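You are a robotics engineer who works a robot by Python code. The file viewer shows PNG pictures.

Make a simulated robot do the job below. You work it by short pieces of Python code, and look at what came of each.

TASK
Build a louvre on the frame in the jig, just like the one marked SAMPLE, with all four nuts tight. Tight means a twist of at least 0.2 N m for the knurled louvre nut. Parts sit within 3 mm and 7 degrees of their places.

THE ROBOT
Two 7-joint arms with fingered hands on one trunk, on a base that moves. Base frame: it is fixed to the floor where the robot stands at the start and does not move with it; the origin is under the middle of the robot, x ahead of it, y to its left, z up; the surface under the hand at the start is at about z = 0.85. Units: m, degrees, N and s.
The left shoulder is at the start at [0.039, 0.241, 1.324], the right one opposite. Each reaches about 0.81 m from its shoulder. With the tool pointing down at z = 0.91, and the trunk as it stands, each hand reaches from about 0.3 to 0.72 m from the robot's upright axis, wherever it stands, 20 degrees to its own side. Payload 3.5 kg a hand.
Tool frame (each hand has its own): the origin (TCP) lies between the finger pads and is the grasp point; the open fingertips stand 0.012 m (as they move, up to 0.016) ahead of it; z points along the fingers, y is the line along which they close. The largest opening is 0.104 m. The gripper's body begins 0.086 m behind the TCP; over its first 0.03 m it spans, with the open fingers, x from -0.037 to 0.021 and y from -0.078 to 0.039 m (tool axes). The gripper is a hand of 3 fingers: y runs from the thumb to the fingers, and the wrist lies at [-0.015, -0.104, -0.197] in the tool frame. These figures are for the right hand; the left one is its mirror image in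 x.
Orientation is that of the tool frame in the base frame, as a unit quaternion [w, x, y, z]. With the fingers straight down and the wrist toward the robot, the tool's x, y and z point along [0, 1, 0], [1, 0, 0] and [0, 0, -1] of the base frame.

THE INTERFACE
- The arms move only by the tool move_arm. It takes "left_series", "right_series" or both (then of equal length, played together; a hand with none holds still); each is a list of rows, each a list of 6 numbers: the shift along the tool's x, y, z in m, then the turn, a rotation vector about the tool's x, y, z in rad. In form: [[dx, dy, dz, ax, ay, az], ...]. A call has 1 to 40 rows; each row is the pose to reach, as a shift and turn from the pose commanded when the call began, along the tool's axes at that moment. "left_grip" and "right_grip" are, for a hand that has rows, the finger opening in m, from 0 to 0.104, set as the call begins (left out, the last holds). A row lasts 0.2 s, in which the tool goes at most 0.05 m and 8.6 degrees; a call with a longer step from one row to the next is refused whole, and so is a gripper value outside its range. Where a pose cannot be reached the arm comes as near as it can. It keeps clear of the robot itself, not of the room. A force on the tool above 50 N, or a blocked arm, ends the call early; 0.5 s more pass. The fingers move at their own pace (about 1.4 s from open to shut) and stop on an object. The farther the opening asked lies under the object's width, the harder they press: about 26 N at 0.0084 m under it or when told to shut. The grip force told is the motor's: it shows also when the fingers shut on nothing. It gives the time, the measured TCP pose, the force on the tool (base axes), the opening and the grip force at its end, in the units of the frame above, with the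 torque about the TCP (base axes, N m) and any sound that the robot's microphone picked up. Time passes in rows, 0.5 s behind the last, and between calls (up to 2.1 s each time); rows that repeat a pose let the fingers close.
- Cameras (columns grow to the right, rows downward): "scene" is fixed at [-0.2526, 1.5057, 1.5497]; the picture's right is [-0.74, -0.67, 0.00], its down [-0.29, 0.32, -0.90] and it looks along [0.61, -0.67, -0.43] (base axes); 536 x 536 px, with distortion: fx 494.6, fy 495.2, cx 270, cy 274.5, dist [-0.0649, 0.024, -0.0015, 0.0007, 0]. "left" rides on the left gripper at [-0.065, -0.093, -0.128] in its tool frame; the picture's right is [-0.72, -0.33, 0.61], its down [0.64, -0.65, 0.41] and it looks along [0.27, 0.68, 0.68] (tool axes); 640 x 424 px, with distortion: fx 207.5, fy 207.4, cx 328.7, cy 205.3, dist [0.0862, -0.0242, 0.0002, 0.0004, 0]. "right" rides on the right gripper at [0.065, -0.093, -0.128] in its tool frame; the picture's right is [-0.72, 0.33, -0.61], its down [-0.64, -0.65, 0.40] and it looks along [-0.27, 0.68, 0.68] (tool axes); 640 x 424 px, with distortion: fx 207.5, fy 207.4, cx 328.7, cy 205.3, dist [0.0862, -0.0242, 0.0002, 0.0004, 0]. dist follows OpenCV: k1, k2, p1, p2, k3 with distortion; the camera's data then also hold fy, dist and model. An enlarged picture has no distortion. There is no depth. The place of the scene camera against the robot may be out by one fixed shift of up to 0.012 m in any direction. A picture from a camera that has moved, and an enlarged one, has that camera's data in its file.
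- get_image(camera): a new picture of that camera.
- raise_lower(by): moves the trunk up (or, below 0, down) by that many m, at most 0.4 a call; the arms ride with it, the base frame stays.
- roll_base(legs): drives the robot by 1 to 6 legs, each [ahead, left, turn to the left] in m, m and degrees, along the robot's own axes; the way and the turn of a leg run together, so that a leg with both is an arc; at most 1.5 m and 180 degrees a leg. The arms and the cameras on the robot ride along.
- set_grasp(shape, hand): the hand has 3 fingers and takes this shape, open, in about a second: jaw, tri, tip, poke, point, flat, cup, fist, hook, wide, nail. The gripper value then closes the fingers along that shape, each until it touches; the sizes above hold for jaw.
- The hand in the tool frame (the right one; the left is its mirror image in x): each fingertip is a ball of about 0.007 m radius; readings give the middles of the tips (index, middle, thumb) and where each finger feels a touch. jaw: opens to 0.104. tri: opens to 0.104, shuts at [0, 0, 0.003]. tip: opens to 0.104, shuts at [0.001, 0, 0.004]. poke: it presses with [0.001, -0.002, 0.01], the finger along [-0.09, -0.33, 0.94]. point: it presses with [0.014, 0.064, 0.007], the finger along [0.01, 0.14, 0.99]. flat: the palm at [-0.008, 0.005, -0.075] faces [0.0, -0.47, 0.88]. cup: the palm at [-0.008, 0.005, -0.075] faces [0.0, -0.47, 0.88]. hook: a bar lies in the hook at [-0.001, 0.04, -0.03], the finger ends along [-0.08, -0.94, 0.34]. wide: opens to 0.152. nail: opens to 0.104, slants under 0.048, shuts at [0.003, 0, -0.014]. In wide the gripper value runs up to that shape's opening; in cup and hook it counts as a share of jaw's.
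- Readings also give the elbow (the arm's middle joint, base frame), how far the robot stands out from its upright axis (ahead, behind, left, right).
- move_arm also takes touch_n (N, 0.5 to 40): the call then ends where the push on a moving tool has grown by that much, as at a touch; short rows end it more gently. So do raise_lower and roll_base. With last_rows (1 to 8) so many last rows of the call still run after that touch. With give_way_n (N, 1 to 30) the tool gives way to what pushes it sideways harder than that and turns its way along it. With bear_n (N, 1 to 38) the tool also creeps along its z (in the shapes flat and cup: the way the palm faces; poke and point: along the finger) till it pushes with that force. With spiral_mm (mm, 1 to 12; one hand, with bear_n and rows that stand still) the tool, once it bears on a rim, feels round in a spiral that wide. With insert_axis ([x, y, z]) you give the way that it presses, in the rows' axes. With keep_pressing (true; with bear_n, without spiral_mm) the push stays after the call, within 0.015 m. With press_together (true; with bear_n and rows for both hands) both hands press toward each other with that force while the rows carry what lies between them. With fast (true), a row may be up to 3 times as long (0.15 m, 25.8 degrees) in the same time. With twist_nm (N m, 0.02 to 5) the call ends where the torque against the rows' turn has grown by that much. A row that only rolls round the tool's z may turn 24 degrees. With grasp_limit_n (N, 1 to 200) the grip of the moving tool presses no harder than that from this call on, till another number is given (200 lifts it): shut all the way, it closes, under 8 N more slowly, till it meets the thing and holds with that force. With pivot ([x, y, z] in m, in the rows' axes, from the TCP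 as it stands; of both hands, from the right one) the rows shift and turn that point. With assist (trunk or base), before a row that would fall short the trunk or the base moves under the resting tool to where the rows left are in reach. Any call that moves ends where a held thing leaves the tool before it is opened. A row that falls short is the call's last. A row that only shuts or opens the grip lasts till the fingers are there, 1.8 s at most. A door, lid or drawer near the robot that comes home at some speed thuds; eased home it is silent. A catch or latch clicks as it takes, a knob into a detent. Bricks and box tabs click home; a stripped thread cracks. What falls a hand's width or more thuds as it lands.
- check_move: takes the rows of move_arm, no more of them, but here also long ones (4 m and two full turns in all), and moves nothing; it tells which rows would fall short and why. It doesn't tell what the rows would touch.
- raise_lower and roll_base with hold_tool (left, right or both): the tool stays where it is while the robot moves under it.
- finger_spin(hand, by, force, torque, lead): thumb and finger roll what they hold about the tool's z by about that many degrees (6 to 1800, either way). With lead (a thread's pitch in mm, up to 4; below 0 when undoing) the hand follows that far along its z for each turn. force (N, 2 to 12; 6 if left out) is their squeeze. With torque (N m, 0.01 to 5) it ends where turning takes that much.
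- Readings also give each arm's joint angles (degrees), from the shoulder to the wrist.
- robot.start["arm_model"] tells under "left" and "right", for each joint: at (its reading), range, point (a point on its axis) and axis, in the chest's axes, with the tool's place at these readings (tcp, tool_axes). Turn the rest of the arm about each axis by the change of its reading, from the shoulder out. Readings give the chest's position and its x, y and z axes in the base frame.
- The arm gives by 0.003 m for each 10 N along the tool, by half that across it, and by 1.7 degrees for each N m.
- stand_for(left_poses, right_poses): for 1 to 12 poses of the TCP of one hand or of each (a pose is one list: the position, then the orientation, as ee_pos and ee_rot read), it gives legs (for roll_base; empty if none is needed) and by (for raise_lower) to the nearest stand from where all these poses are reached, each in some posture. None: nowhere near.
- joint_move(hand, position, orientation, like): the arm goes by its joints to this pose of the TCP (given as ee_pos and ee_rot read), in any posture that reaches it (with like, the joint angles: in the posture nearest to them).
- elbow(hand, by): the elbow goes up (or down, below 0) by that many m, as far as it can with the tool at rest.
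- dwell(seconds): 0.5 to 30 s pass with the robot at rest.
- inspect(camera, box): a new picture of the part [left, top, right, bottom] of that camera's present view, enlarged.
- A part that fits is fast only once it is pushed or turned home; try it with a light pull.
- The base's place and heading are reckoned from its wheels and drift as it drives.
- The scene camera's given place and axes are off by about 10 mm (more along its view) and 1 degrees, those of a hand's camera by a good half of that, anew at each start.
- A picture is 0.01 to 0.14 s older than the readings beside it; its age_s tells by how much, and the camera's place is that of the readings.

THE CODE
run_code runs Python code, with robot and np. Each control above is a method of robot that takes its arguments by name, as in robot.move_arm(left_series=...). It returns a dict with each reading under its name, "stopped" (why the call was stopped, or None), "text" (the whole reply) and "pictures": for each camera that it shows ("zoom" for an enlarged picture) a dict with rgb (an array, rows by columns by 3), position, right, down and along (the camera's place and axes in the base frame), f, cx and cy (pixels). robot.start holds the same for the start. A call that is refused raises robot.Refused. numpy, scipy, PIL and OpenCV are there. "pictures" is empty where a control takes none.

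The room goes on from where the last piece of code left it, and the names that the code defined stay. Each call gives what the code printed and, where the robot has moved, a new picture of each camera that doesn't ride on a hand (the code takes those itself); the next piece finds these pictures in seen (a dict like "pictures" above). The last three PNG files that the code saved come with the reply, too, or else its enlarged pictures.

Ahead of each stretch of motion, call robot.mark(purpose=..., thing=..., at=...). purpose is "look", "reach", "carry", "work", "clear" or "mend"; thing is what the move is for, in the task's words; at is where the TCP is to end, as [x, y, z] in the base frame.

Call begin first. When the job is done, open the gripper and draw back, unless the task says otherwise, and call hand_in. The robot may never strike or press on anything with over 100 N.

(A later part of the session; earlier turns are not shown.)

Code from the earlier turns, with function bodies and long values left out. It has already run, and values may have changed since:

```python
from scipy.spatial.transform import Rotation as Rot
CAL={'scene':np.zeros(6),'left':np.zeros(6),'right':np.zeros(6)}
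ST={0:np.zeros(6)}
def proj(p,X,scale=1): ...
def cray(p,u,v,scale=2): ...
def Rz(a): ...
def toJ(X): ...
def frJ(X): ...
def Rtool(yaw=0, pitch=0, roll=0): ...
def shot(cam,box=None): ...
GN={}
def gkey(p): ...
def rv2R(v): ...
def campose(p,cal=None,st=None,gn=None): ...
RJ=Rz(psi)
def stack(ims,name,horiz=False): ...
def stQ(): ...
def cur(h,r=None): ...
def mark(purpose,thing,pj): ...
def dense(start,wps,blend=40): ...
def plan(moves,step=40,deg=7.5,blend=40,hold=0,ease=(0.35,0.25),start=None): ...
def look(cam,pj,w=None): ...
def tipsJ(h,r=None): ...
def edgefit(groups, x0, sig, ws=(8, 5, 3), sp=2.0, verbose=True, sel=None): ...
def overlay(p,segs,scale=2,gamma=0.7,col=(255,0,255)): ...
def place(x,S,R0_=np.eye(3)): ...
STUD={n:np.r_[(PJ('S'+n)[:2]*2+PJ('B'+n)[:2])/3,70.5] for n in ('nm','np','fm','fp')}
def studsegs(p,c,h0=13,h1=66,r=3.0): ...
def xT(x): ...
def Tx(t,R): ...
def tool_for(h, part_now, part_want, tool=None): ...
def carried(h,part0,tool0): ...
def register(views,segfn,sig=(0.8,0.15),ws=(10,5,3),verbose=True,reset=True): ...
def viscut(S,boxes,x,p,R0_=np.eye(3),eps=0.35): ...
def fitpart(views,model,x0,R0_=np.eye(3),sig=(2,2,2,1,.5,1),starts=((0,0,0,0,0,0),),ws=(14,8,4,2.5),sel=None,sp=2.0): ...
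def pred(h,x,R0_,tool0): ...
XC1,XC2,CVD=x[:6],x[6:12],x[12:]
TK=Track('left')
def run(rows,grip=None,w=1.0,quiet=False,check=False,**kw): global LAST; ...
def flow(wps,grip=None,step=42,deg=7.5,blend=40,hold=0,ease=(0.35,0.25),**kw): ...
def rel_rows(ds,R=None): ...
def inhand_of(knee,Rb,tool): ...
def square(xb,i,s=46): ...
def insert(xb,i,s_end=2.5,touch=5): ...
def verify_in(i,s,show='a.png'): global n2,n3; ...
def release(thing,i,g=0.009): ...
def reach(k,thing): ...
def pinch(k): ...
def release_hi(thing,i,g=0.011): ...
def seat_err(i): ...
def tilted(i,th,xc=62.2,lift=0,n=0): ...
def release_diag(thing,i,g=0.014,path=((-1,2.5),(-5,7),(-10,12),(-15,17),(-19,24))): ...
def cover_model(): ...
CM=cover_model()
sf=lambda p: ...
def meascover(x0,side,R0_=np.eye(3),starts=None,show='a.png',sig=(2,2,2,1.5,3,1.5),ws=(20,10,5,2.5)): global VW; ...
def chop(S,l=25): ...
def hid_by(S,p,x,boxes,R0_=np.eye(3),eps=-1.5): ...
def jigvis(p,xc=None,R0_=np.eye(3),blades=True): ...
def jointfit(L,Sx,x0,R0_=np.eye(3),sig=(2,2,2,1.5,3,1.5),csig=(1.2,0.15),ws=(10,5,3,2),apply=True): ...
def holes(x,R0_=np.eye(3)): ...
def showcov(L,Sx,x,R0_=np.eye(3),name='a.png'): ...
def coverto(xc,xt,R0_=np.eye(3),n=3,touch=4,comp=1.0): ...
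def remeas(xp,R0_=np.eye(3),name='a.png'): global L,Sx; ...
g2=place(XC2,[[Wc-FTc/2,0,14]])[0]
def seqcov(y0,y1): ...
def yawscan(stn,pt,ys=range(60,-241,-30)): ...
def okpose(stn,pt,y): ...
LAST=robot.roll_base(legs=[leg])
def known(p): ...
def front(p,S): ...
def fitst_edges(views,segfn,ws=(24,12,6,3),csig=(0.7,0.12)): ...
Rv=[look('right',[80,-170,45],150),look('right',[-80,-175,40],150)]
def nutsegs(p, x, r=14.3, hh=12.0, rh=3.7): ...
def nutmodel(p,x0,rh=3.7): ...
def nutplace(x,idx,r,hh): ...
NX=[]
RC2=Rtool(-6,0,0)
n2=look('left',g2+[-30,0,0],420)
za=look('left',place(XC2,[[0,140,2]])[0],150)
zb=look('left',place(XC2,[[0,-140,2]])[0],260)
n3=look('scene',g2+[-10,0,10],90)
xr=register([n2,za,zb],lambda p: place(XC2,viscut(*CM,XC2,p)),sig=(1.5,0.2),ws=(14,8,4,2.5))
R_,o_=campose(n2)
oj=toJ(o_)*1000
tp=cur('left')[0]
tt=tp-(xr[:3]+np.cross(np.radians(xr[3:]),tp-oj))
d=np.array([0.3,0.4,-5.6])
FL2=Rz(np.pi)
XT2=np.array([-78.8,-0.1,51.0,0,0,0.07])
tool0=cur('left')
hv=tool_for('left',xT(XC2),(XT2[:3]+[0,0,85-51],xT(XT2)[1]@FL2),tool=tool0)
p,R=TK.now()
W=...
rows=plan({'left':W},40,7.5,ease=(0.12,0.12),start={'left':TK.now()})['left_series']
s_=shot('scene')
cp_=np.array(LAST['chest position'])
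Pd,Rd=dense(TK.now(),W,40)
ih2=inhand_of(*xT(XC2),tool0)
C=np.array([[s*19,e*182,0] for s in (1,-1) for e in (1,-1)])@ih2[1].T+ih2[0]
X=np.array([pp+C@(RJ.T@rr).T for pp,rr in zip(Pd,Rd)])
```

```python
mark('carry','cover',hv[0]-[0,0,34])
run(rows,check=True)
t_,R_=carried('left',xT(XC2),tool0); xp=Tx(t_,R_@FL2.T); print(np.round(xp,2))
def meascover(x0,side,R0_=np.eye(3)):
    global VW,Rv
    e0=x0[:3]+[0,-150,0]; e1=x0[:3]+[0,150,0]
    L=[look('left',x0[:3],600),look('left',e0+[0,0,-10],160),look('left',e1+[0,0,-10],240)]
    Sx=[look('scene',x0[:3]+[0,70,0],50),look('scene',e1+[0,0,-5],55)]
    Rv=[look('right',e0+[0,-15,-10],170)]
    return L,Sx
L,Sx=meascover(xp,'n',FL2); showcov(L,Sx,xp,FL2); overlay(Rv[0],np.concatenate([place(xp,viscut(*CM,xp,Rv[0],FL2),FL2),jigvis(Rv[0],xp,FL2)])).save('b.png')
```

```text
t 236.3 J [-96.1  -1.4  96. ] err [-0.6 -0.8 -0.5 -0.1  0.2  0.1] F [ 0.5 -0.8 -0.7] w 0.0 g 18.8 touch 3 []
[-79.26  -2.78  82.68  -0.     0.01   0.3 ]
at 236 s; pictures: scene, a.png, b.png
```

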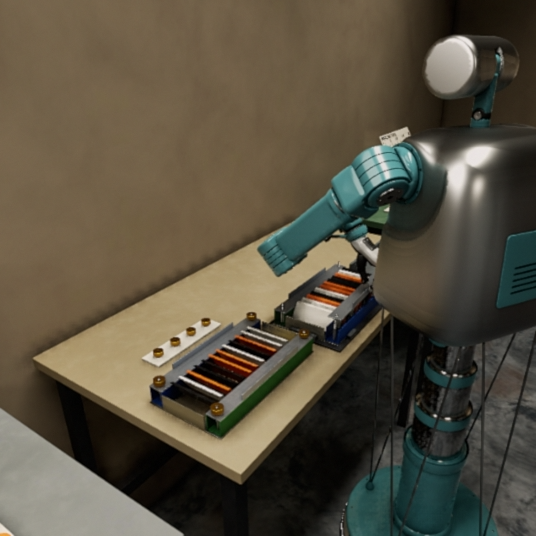

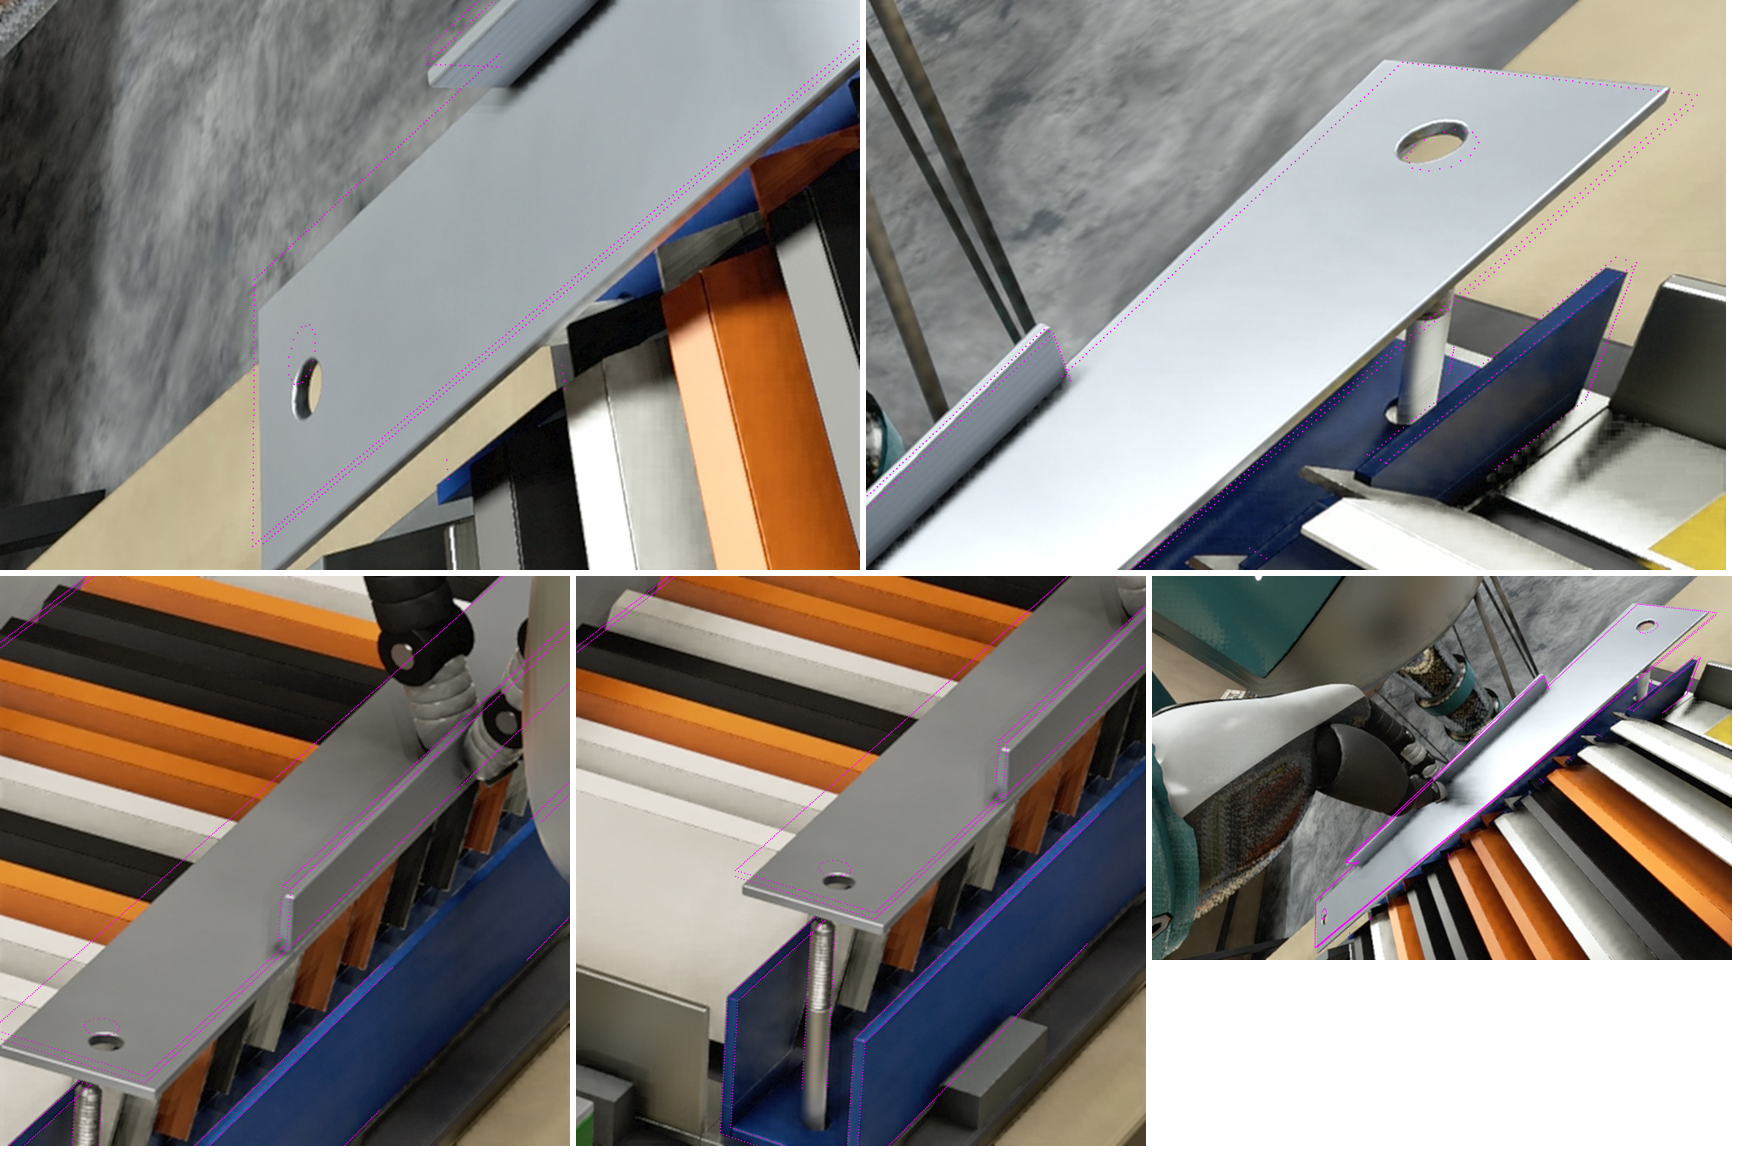

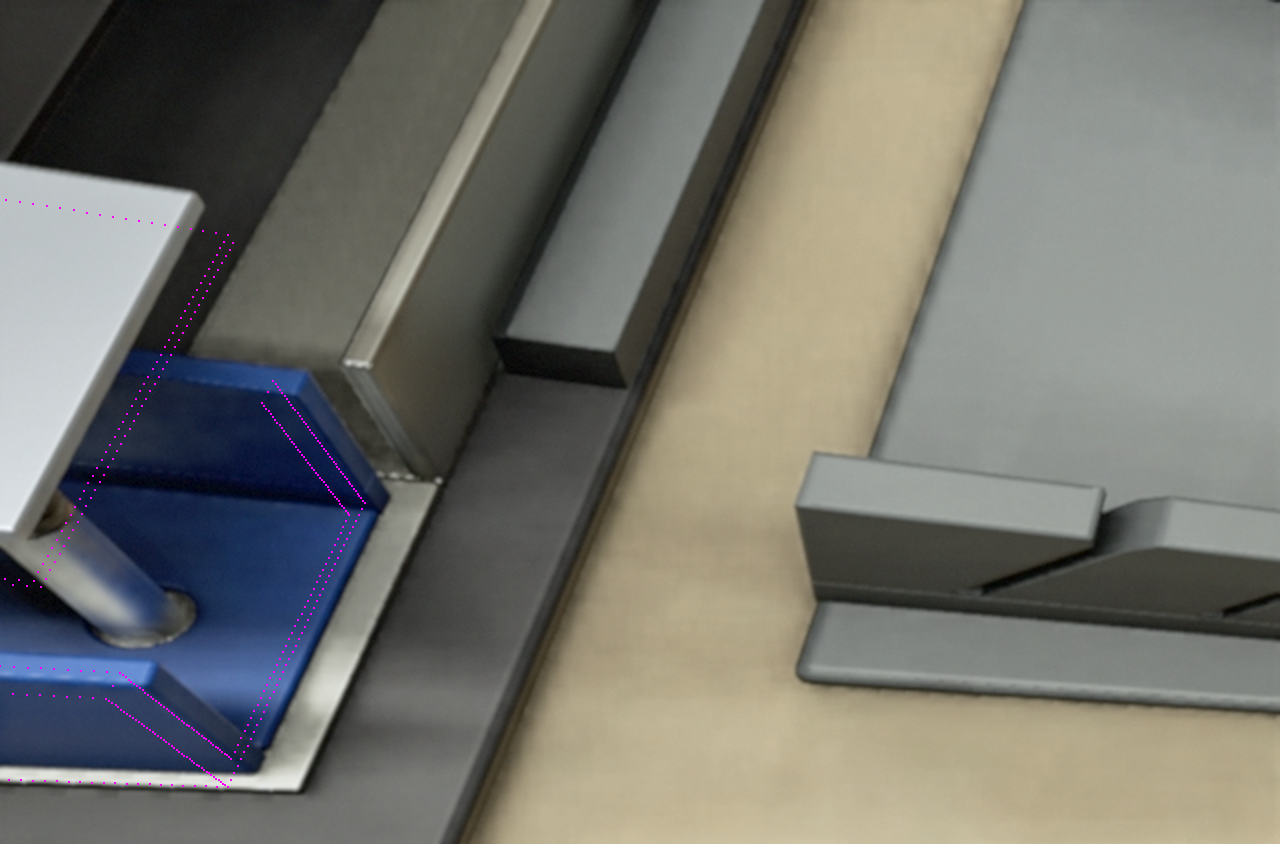

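```python
def setcam(p0,dx):
    R,o=campose(p0); k=p0['_k']; D=RJ@rv2R(np.radians(dx[3:]))@RJ.T; t=RJ@dx[:3]/1000; R2=D.T@R; o2=o-D.T@t
    s=ST[p0['st']]; Q=rv2R(s[:3]); Rn=Q@p0['_R']; on=Q@np.array(p0['position'])+s[3:]
    GN[k]=np.r_[Rot.from_matrix(Rn.T@R2).as_rotvec(),Rn.T@(o2-on)]-CAL[p0['cam']]
def jointfit2(groups,Sx,x0,R0_=np.eye(3),sig=(2,2,2,1.5,3,1.5),csig=(1.2,0.15),ws=(10,5,3,2)):
    G=[]; allv=sum(groups,[])+Sx; CV={id(p):front(p,place(x0,chop(viscut(*CM,x0,p,R0_),40),R0_)) for p in allv}
    Rm=rv2R(np.radians(x0[3:6]))@R0_; CV={k:(v-x0[:3])@Rm for k,v in CV.items()}
    for gi,L in enumerate(groups):
        oj=toJ(campose(L[0])[1])*1000; JV={id(p):front(p,jigvis(p,x0,R0_)) for p in L}
        cam=lambda x,S,oj=oj,gi=gi:(S-oj)@rv2R(np.radians(x[9+6*gi:12+6*gi])).T+oj+x[6+6*gi:9+6*gi]
        G+=[(L,lambda x,p,cam=cam,JV=JV:cam(x,JV[id(p)])),(L,lambda x,p,cam=cam:cam(x,place(x[:6],CV[id(p)],R0_)))]
    G+=[(Sx,lambda x,p:place(x[:6],CV[id(p)],R0_))]
    x=edgefit(G,np.r_[x0,np.zeros(6*len(groups))],list(sig)+([csig[0]]*3+[csig[1]]*3)*len(groups),ws=ws)
    for gi,L in enumerate(groups): setcam(L[0],x[6+6*gi:12+6*gi])
    return x[:6]
Rv=[look('right',[-80,-175,50],150),look('right',[80,-170,45],150)]
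campose(Rv[0]); GN[Rv[0]['_k']]=np.zeros(6); setcam(Rv[0],np.array([0,-4,0,0,0,0.]))
xr=register(Rv,lambda p:front(p,jigvis(p,xp,FL2)),sig=(2.5,0.4),ws=(16,8,4,2.5),reset=False)
xr=register(L,lambda p:front(p,jigvis(p,xp,FL2)),sig=(2,0.25),ws=(16,8,4,2.5))
xc,V=fitpart(L+Sx+Rv[:1],CM,xp,FL2,sig=(2,2,2,1.5,3,1.5),starts=[(0,dv,0,rx,0,rz) for dv in (0,2.5) for rz in (0,1) for rx in (0,-0.6)],ws=(24,12,6,3))
xc=jointfit2([L,Rv],Sx,xc,FL2); print(holes(xc,FL2))
def showcov2(x,R0_=FL2,name='a.png'):
    ov=lambda q: overlay(q,front(q,np.concatenate([chop(place(x,viscut(*CM,x,q,R0_),R0_),30),jigvis(q,x,R0_)])))
    stack([stack([ov(q).resize((860,570)) for q in L[1:3]],None,True),stack([ov(Rv[0]).resize((860,570)),ov(Sx[1]).resize((570,570))],None,True)],name)
showcov2(xc)
```

```text
n 283 median 1.21 inl 0.41 x [-3.52  9.69  6.04 -2.26 -0.44  0.31] sd [0.61 0.68 0.71 0.12 0.13 0.03]
n 180 median 0.33 inl 0.91 x [ 2.36 -3.31 -0.73  0.37  0.41  0.35] sd [0.42 0.52 0.18 0.09 0.12 0.12]
score [361, 109, 127, 173, 171, 11] x [-79.99   1.4   82.96  -0.45   0.85   1.3 ]
n 2469 median 0.61 inl 0.7 x [-80.44   1.65  83.21  -0.47   1.08   1.16  -0.39  -0.68   0.41   0.15  -0.25   0.15   0.34   0.47  -0.65  -0.1   -0.02   0.23] sd [0.06 0.06 0.06 0.02 0.06 0.02 0.18 0.18 0.1  0.03 0.06 0.03 0.34 0.34 0.37 0.06 0.07 0.03]
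[[1.54, 1.53, 14.09], [-4.8, 1.93, 11.38]]
at 236 s; pictures: a.png
```

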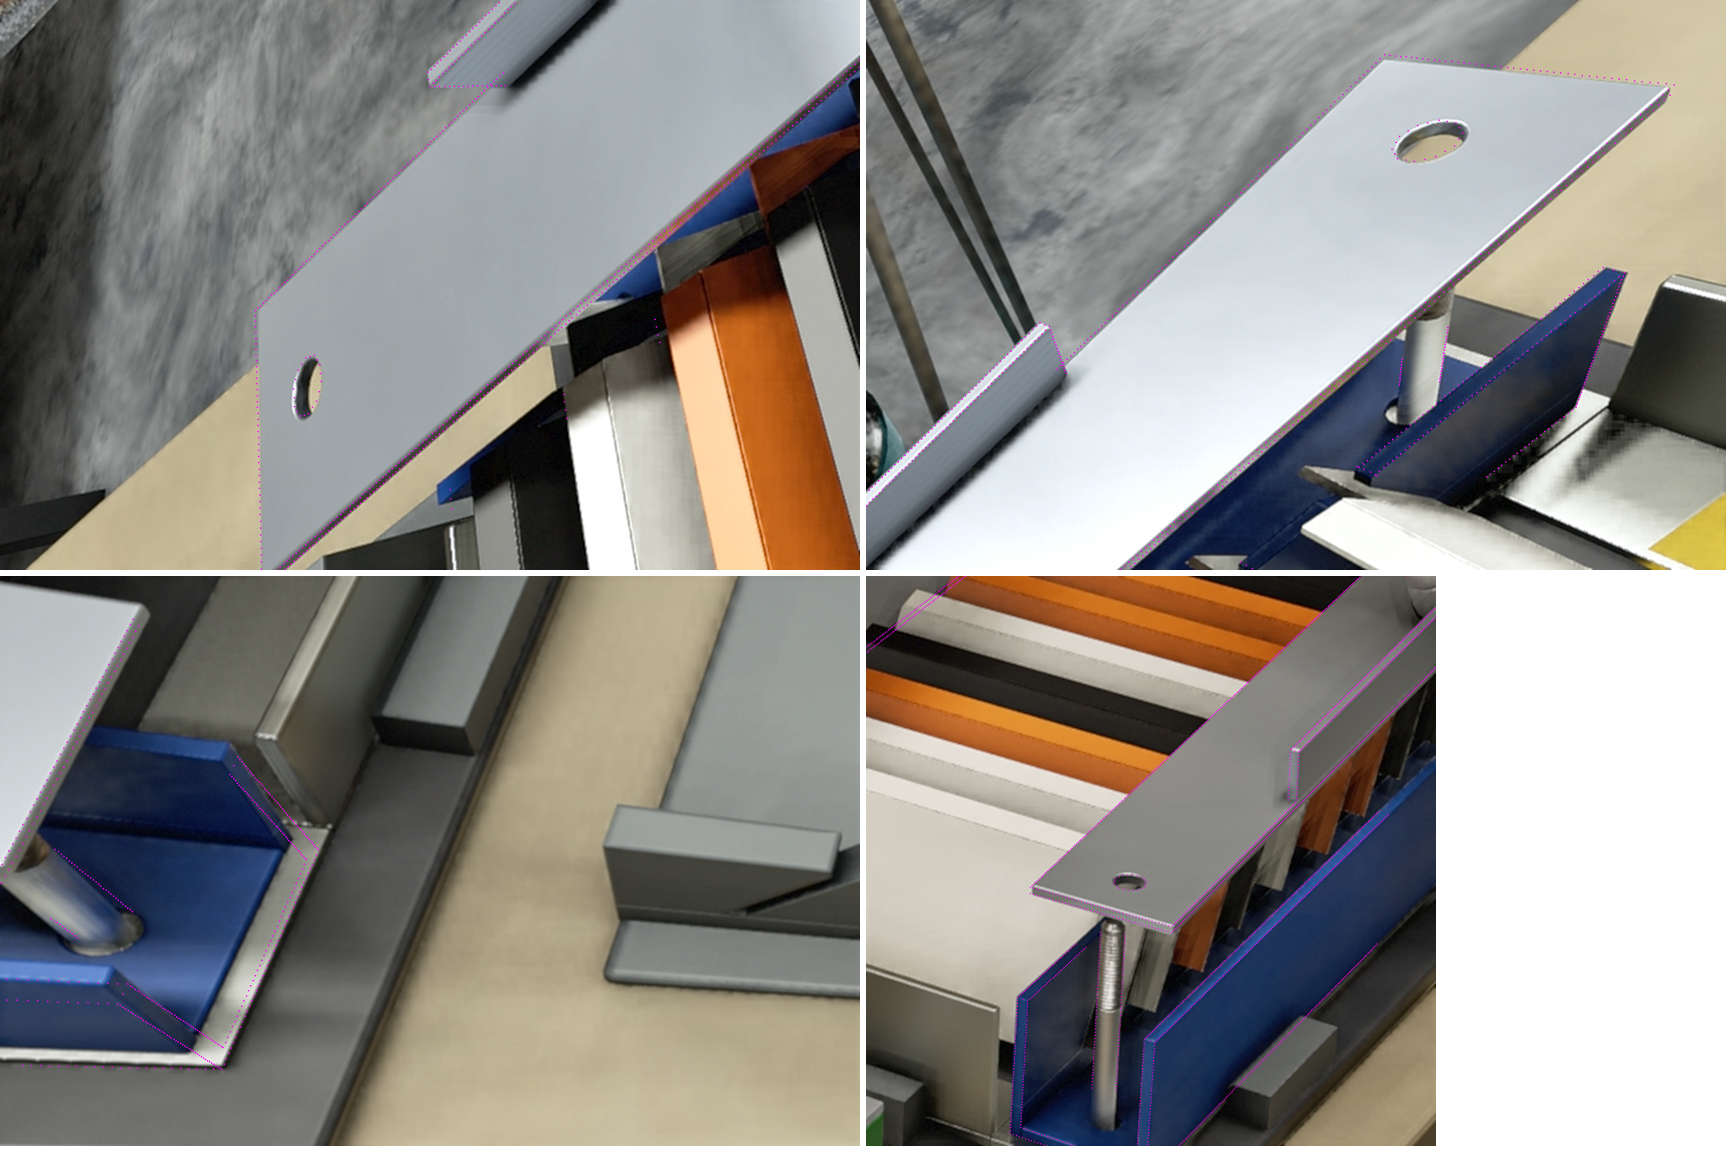

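```python
GN[Rv[0]['_k']]=np.zeros(6); setcam(Rv[0],np.array([0.5,-3,0,0,0,0.]))
overlay(Rv[0],front(Rv[0],jigvis(Rv[0],xc,FL2))).save('a.png'); overlay(Rv[1],front(Rv[1],jigvis(Rv[1],xc,FL2))).save('b.png')
```

```text
at 236 s; pictures: a.png, b.png
```

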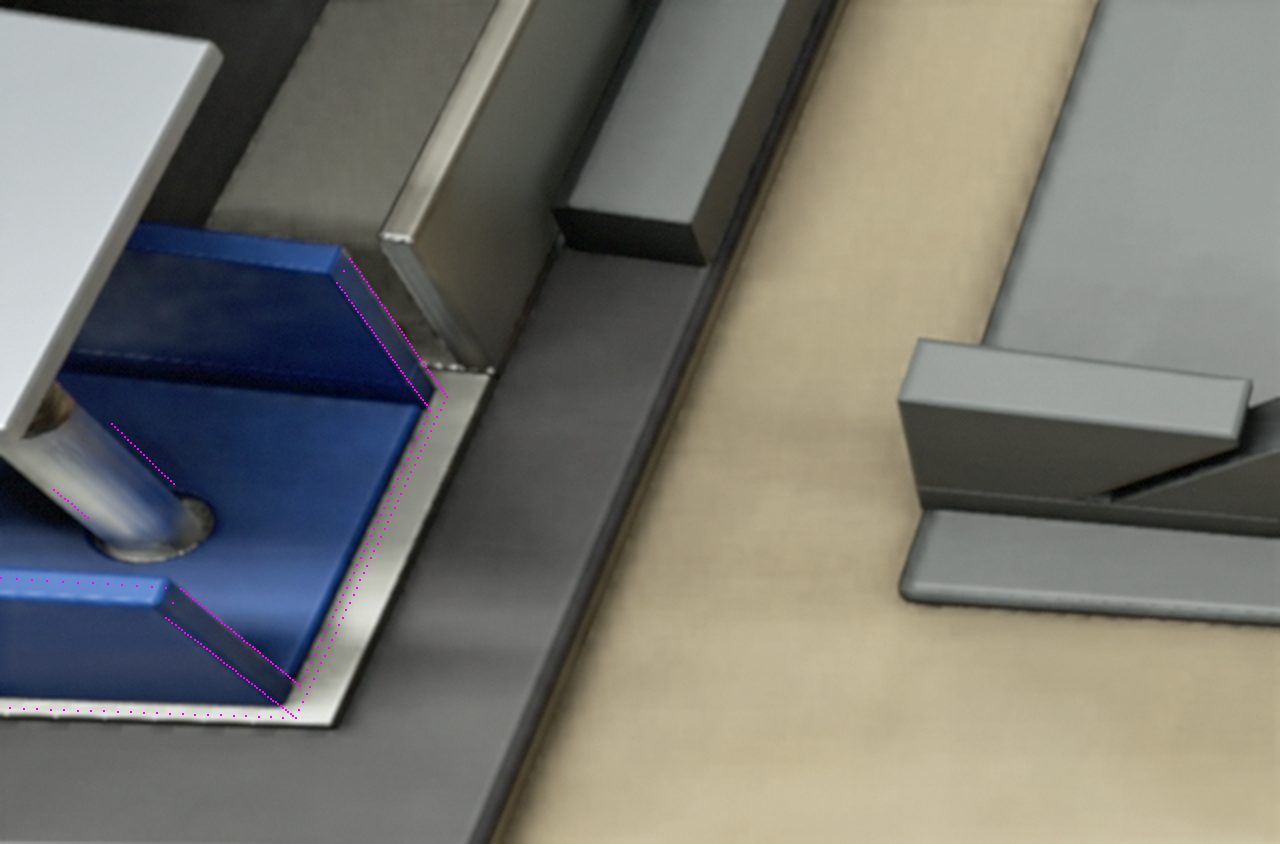

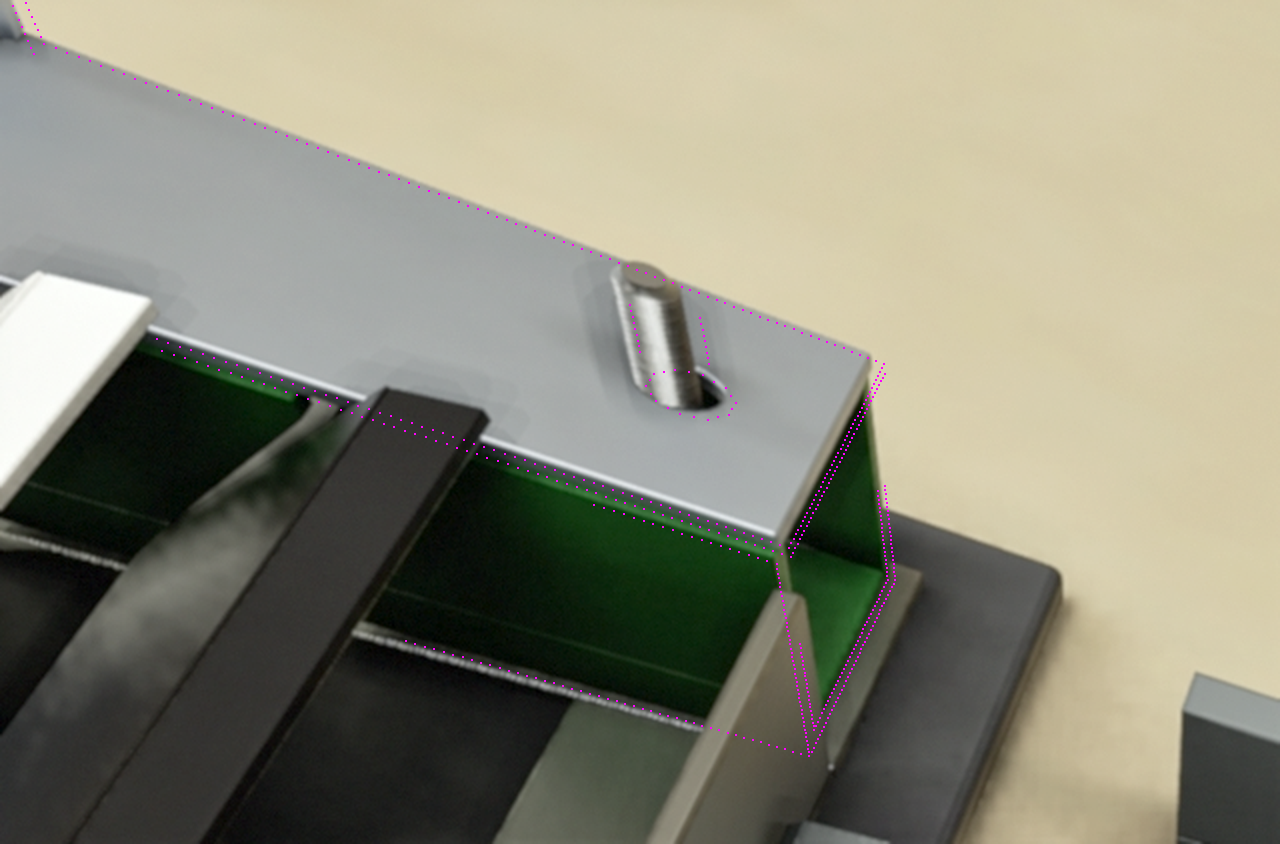

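```python
GN[Rv[0]['_k']]=np.zeros(6); setcam(Rv[0],np.array([1.2,-1.5,0,0,0,0.]))
xr=register(Rv,lambda p:front(p,jigvis(p,xp,FL2)),sig=(0.8,0.15),ws=(5,3,2),reset=False)
xc=jointfit2([L,Rv],Sx,xc,FL2,csig=(0.8,0.12),ws=(8,4,2.5)); print(holes(xc,FL2)); showcov2(xc)
xcb=jointfit2([L],Sx,xc,FL2,csig=(0.8,0.12),ws=(8,4,2.5)); print(holes(xcb,FL2))
```

```text
n 335 median 0.45 inl 0.77 x [ 0.08  0.34 -0.26 -0.06 -0.02 -0.14] sd [0.29 0.3  0.34 0.05 0.06 0.02]
n 2622 median 0.62 inl 0.68 x [-80.5    1.71  83.29  -0.49   1.08   1.14  -0.41   0.1    0.04  -0.01  -0.15   0.05  -0.11  -0.    -0.15   0.01  -0.02  -0.01] sd [0.05 0.05 0.06 0.02 0.06 0.02 0.17 0.19 0.1  0.04 0.06 0.03 0.27 0.27 0.31 0.05 0.06 0.02]
[[1.44, 1.59, 14.22], [-4.84, 2.0, 11.4]]
n 2241 median 0.63 inl 0.67 x [-80.5    1.74  83.29  -0.49   1.08   1.14  -0.28   0.1    0.07  -0.02  -0.1    0.02] sd [0.07 0.07 0.08 0.03 0.06 0.03 0.17 0.19 0.11 0.04 0.06 0.03]
[[1.45, 1.62, 14.21], [-4.84, 2.02, 11.41]]
at 236 s; pictures: a.png
```

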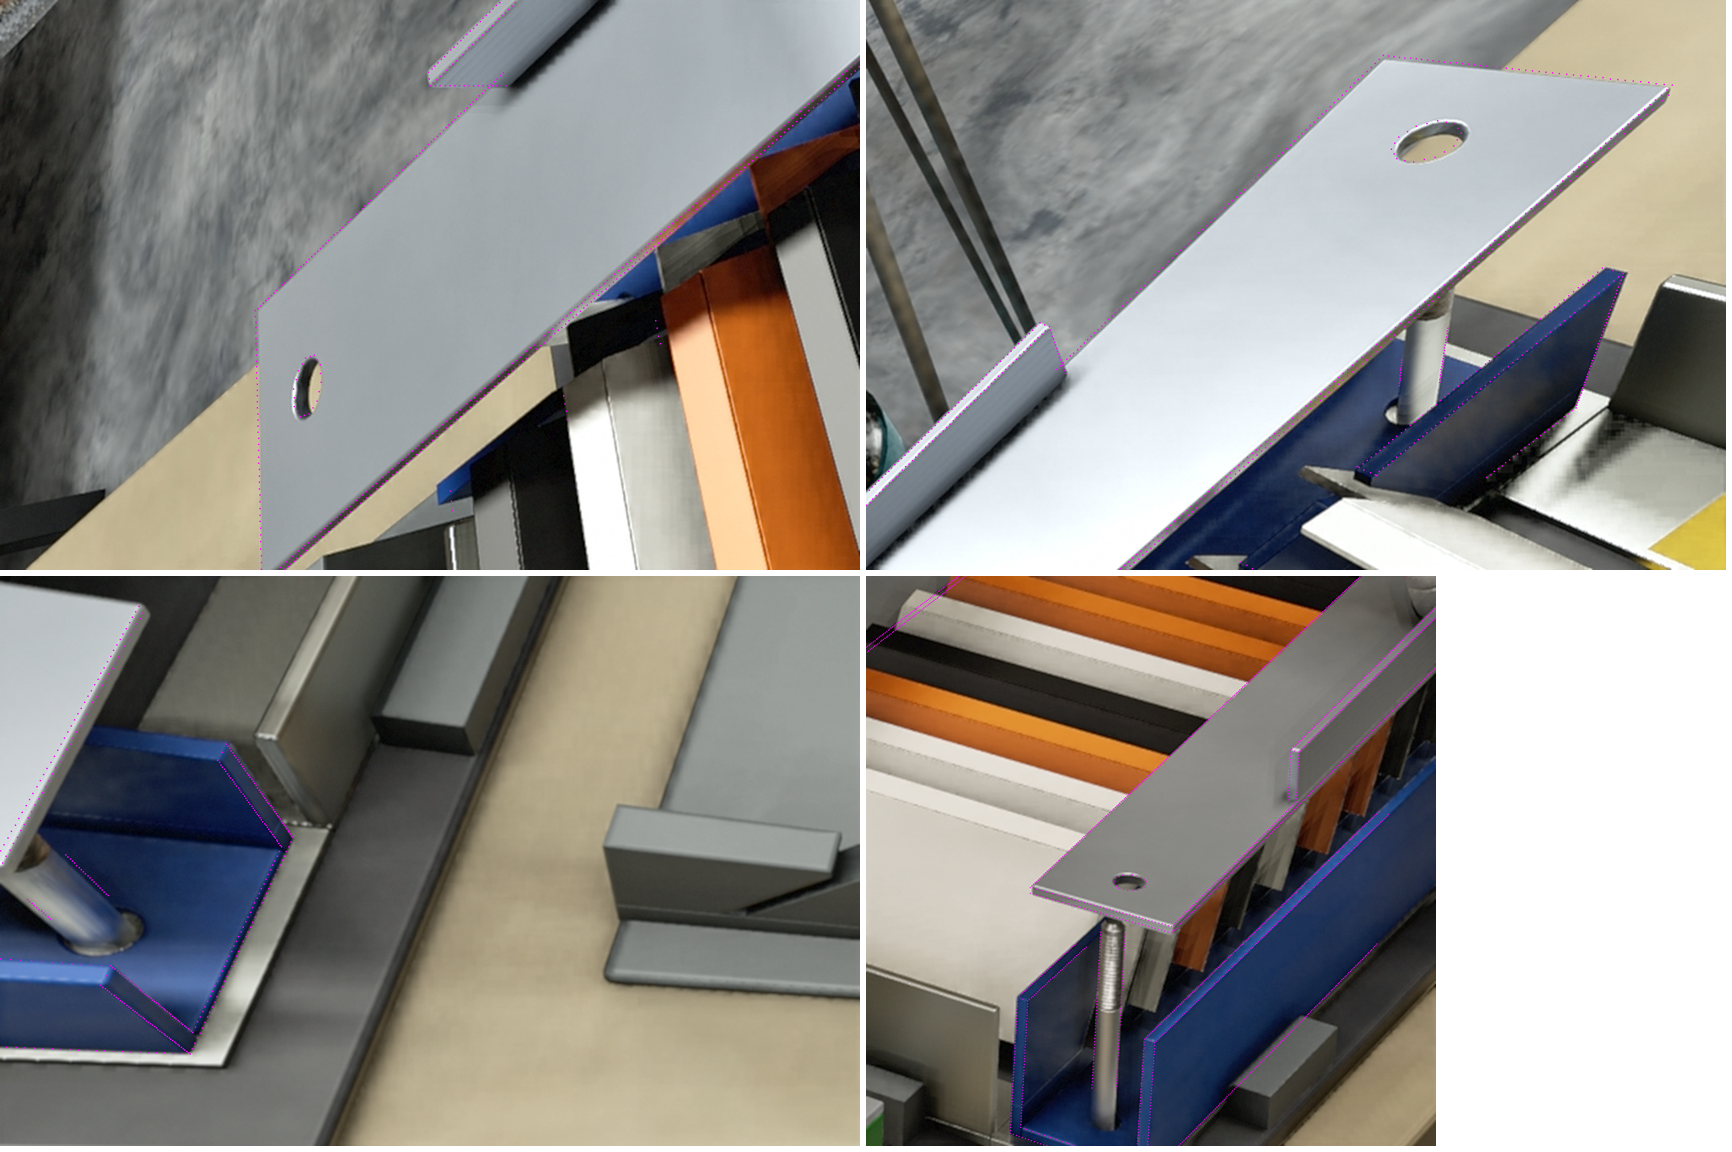

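```python
def remeas2(xp,name='a.png'):
    global L,Sx,Rv
    gl=GN[gkey(L[0])].copy(); gr=GN[gkey(Rv[0])].copy()
    L,Sx=meascover(xp,None,FL2); Rv=[look('right',[-80,-175,50],150),look('right',[80,-170,45],150)]
    campose(L[0]); campose(Rv[0]); GN[L[0]['_k']]=gl; GN[Rv[0]['_k']]=gr
    register(Rv,lambda p:front(p,jigvis(p,xp,FL2)),sig=(0.8,0.15),ws=(8,4,2),reset=False,verbose=False)
    x=jointfit2([L,Rv],Sx,xp,FL2,sig=(1.5,1.5,1.5,0.7,1.5,0.7),ws=(14,7,4,2.5))
    x=jointfit2([L,Rv],Sx,x,FL2,sig=(1.5,1.5,1.5,0.7,1.5,0.7),ws=(6,3,2))
    print('pred',holes(xp,FL2),'meas',holes(x,FL2)); showcov2(x,FL2,name); return x
e0=TK.err(); print('err before',np.round(e0,1))
xp=coverto(xc,XT2+[0,0,75-51,0,0,0],n=3); xc=remeas2(xp)
```

```text
err before [-0.6 -0.8 -0.5 -0.1  0.2  0.1]
t 237.3 J [-94.   -1.5  88.1] err [0.  0.5 0.  0.  0.4 0.2] F [ 0.3  0.5 -0.1] w 0.0 g 18.3 touch 3 []
n 2553 median 0.62 inl 0.66 x [-78.08   1.57  75.08   0.19   0.11   0.19   0.15   0.13  -0.7   -0.02  -0.23  -0.05  -0.06  -0.05  -0.1    0.01  -0.01  -0.  ] sd [0.06 0.05 0.06 0.02 0.06 0.02 0.2  0.2  0.11 0.04 0.07 0.03 0.31 0.29 0.35 0.05 0.07 0.02]
n 2481 median 0.56 inl 0.72 x [-78.08   1.57  75.08   0.19   0.15   0.18  -0.34   0.17   0.08  -0.03  -0.12   0.02  -0.02  -0.11  -0.1    0.03  -0.    -0.01] sd [0.06 0.05 0.06 0.02 0.06 0.02 0.19 0.2  0.11 0.04 0.07 0.03 0.3  0.29 0.35 0.05 0.06 0.02]
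pred [[1.15, 1.31, 4.72], [0.11, 1.79, 5.59]] meas [[1.03, 1.43, 4.03], [0.43, 1.92, 5.14]]
at 237 s; pictures: scene, a.png
```

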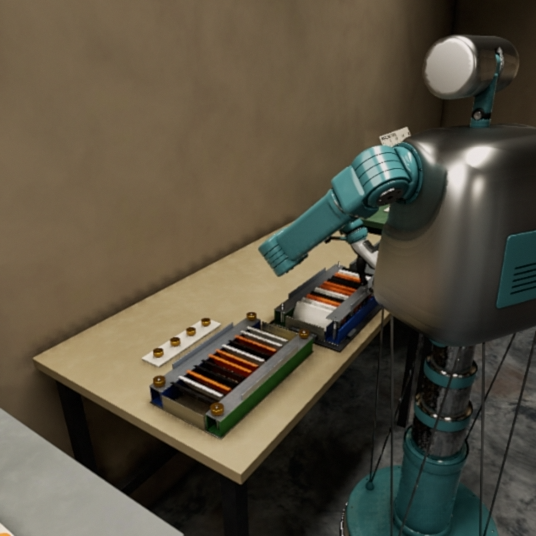

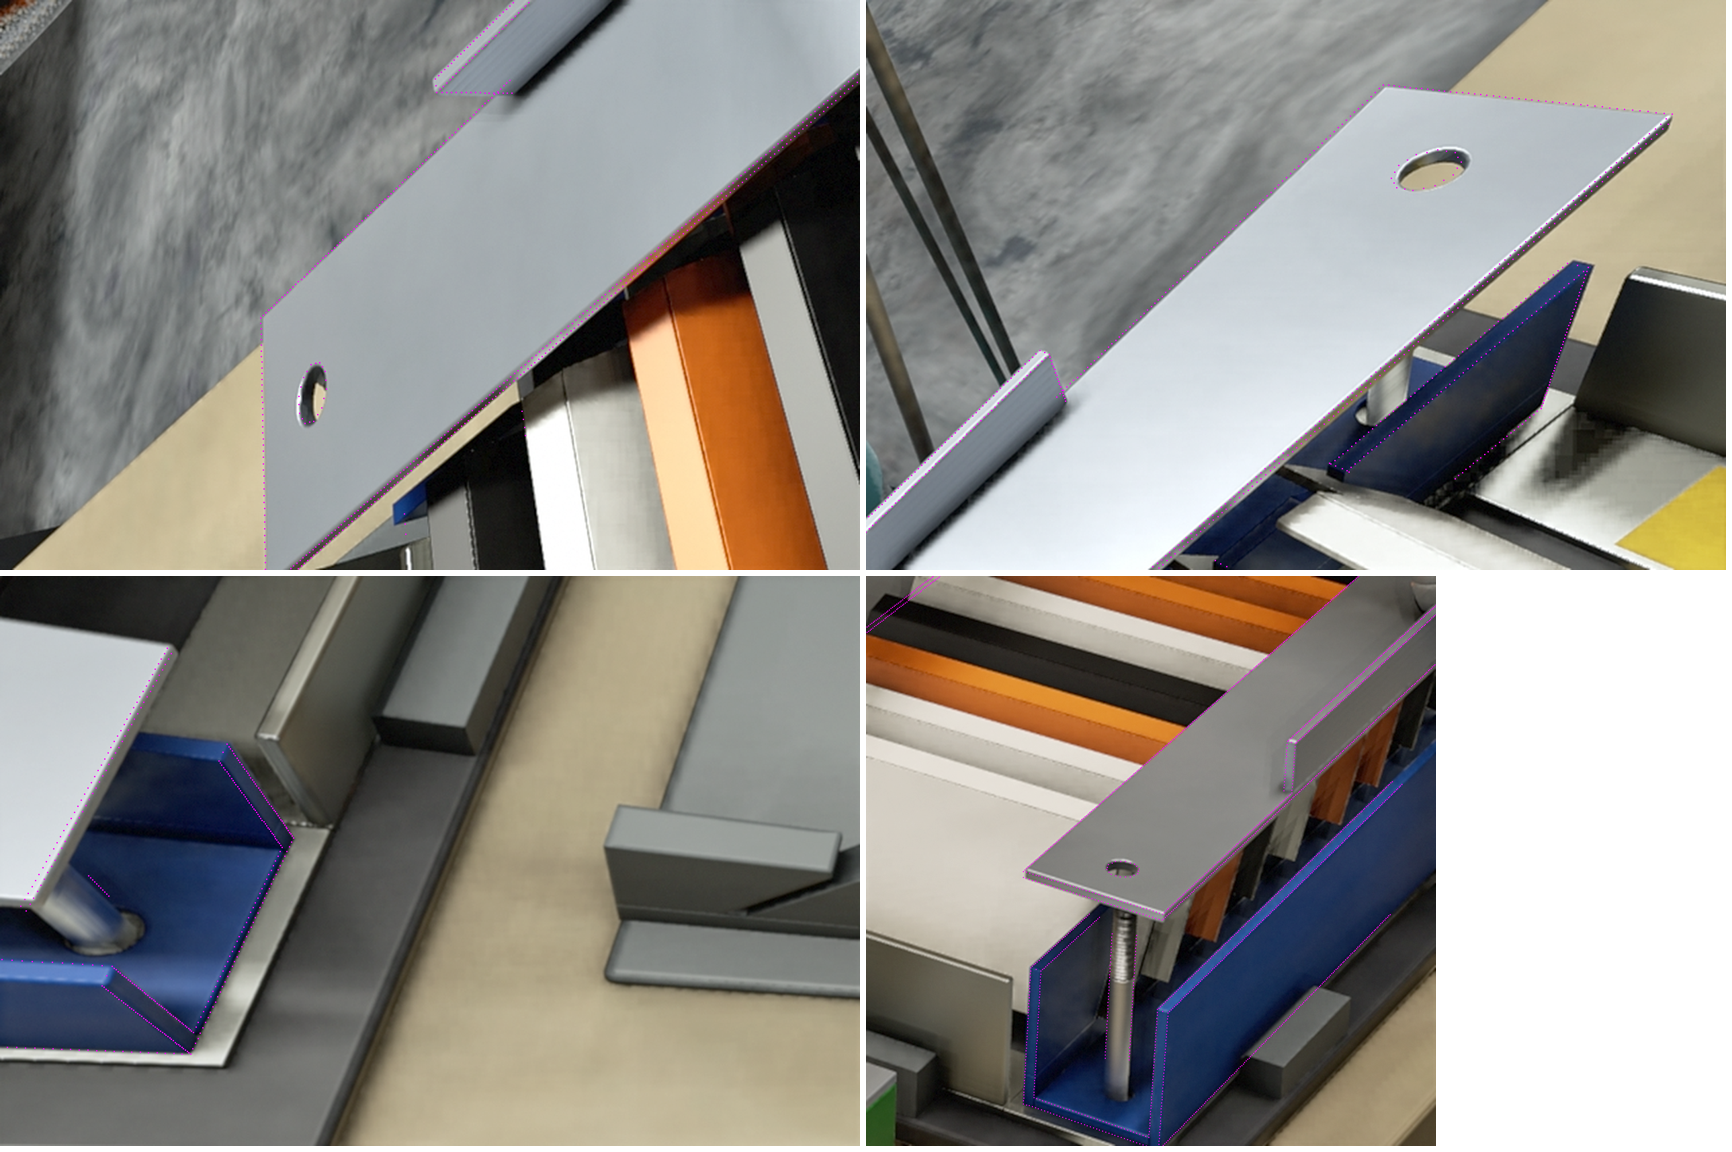

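```python
tool0=cur('left')
run(rel_rows([[-0.6,-1.2,-1.5],[-0.6,-1.2,-4],[-0.6,-1.2,-7],[-0.6,-1.2,-10]]),touch_n=3)
xp=pred('left',xc,np.eye(3),tool0); xc2=remeas2(xp)
```

```text
t 238.5 J [-95.1  -2.6  77.5] err [-0.4  0.5 -0.5 -0.   0.3  0.2] F [-0.5  0.1 -0.9] w 0.0 g 17.5 touch 3 []
n 1959 median 0.78 inl 0.59 x [-81.    -1.66  64.59  -1.29   0.06  -0.69   3.11   1.89   1.43  -0.41   0.68   0.54  -0.01   0.31   0.06  -0.05  -0.01  -0.  ] sd [0.11 0.08 0.13 0.05 0.11 0.05 0.21 0.24 0.17 0.06 0.08 0.05 0.31 0.32 0.36 0.05 0.07 0.02]
n 1898 median 0.66 inl 0.67 x [-80.9   -2.04  64.77  -1.58  -1.13  -0.6    0.34   1.15  -0.11  -0.18   0.1    0.11  -0.06   0.02  -0.08   0.    -0.01  -0.  ] sd [0.08 0.06 0.07 0.03 0.1  0.03 0.2  0.24 0.13 0.05 0.08 0.04 0.31 0.3  0.36 0.05 0.07 0.02]
pred [[-0.06, 0.4, -6.57], [-0.66, 0.88, -5.46]] meas [[-4.11, -2.1, -1.15], [-0.07, -1.76, -10.35]]
at 238 s; pictures: scene, a.png
```

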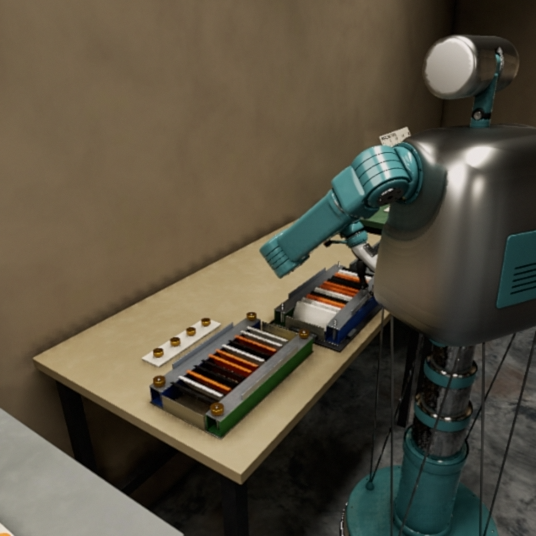

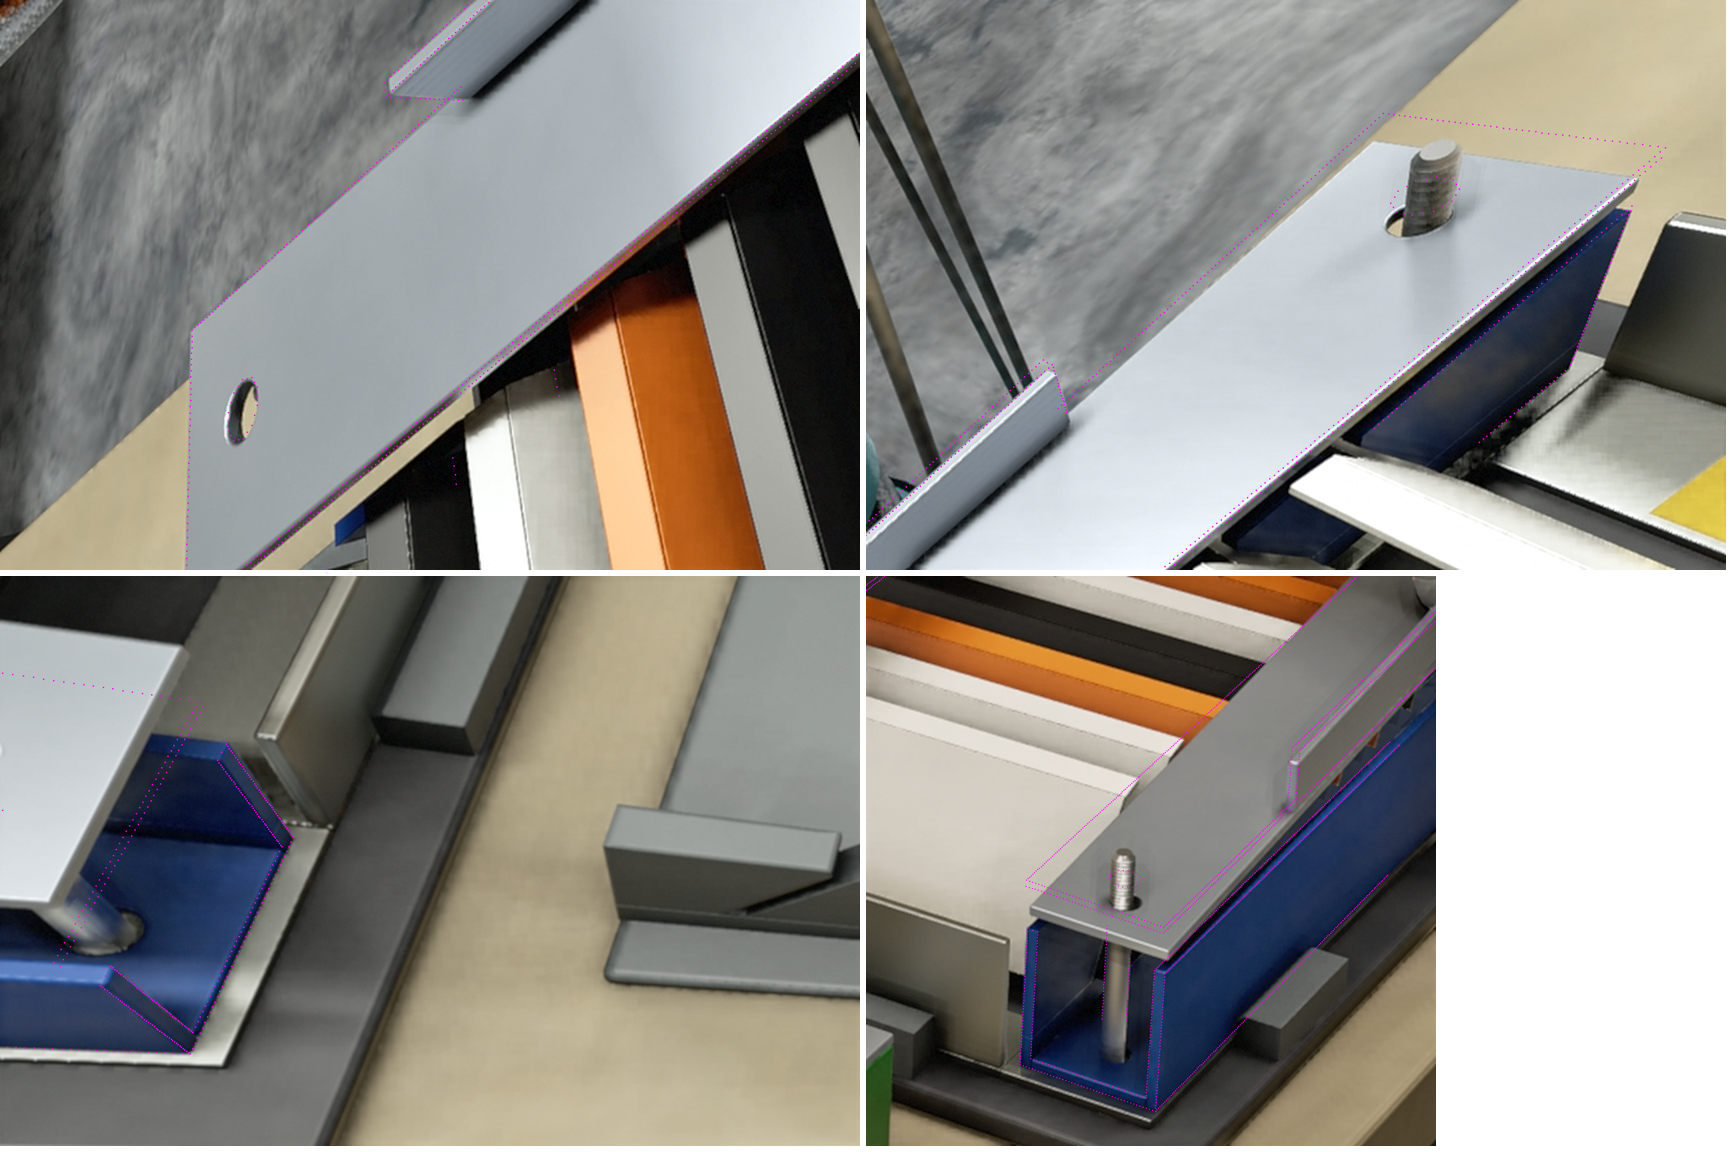

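```python
GN[L[0]['_k']]=np.zeros(6)
x0=np.array([-79.3,-0.6,63.0,-2.9,0,0.2])
register(L,lambda p:front(p,jigvis(p,x0,FL2)),sig=(2,0.25),ws=(16,8,4,2.5))
register(Rv,lambda p:front(p,jigvis(p,x0,FL2)),sig=(0.8,0.15),ws=(8,4,2),reset=False)
x1,V=fitpart(L+Sx+Rv[:1],CM,x0,FL2,sig=(2,2,2,1.5,3,1.5),starts=[(0,0,0,rx,0,rz) for rz in (0,0.6,-0.6) for rx in (0,-0.5,0.4)],ws=(20,10,5,3))
xc2=jointfit2([L,Rv],Sx,x1,FL2,csig=(1,0.15),ws=(8,4,2.5)); print(holes(xc2,FL2)); showcov2(xc2)
q=look('left',[-80,-168,72],107); q2=look('right',[-80,-170,60],107)
stack([overlay(q,front(q,np.array(studsegs(q,STUD['nm'],22,70)))),overlay(q2,front(q2,np.array(studsegs(q2,STUD['nm'],12,70))))],'b.png')
```

```text
n 57 median 0.33 inl 0.95 x [-0.1  -1.75 -1.12  0.05 -0.15  0.06] sd [0.87 0.83 0.3  0.13 0.18 0.23]
n 343 median 0.42 inl 0.75 x [-0.02 -0.05  0.01  0.   -0.    0.01] sd [0.28 0.3  0.33 0.05 0.06 0.02]
score [349, 96, 95, 151, 134, 10] x [-77.64  -0.9   64.03  -3.33  -1.18   1.12]
n 2490 median 0.62 inl 0.67 x [-78.65  -0.21  63.89  -3.14  -0.2    0.79   0.97  -1.67   0.81   0.11  -0.07   0.19  -0.     0.08   0.    -0.01  -0.     0.  ] sd [0.08 0.08 0.11 0.05 0.07 0.04 0.23 0.22 0.16 0.06 0.09 0.04 0.3  0.31 0.35 0.05 0.06 0.02]
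[[2.22, -0.1, 2.61], [-1.91, -0.15, -15.83]]
at 238 s; pictures: a.png, b.png
```

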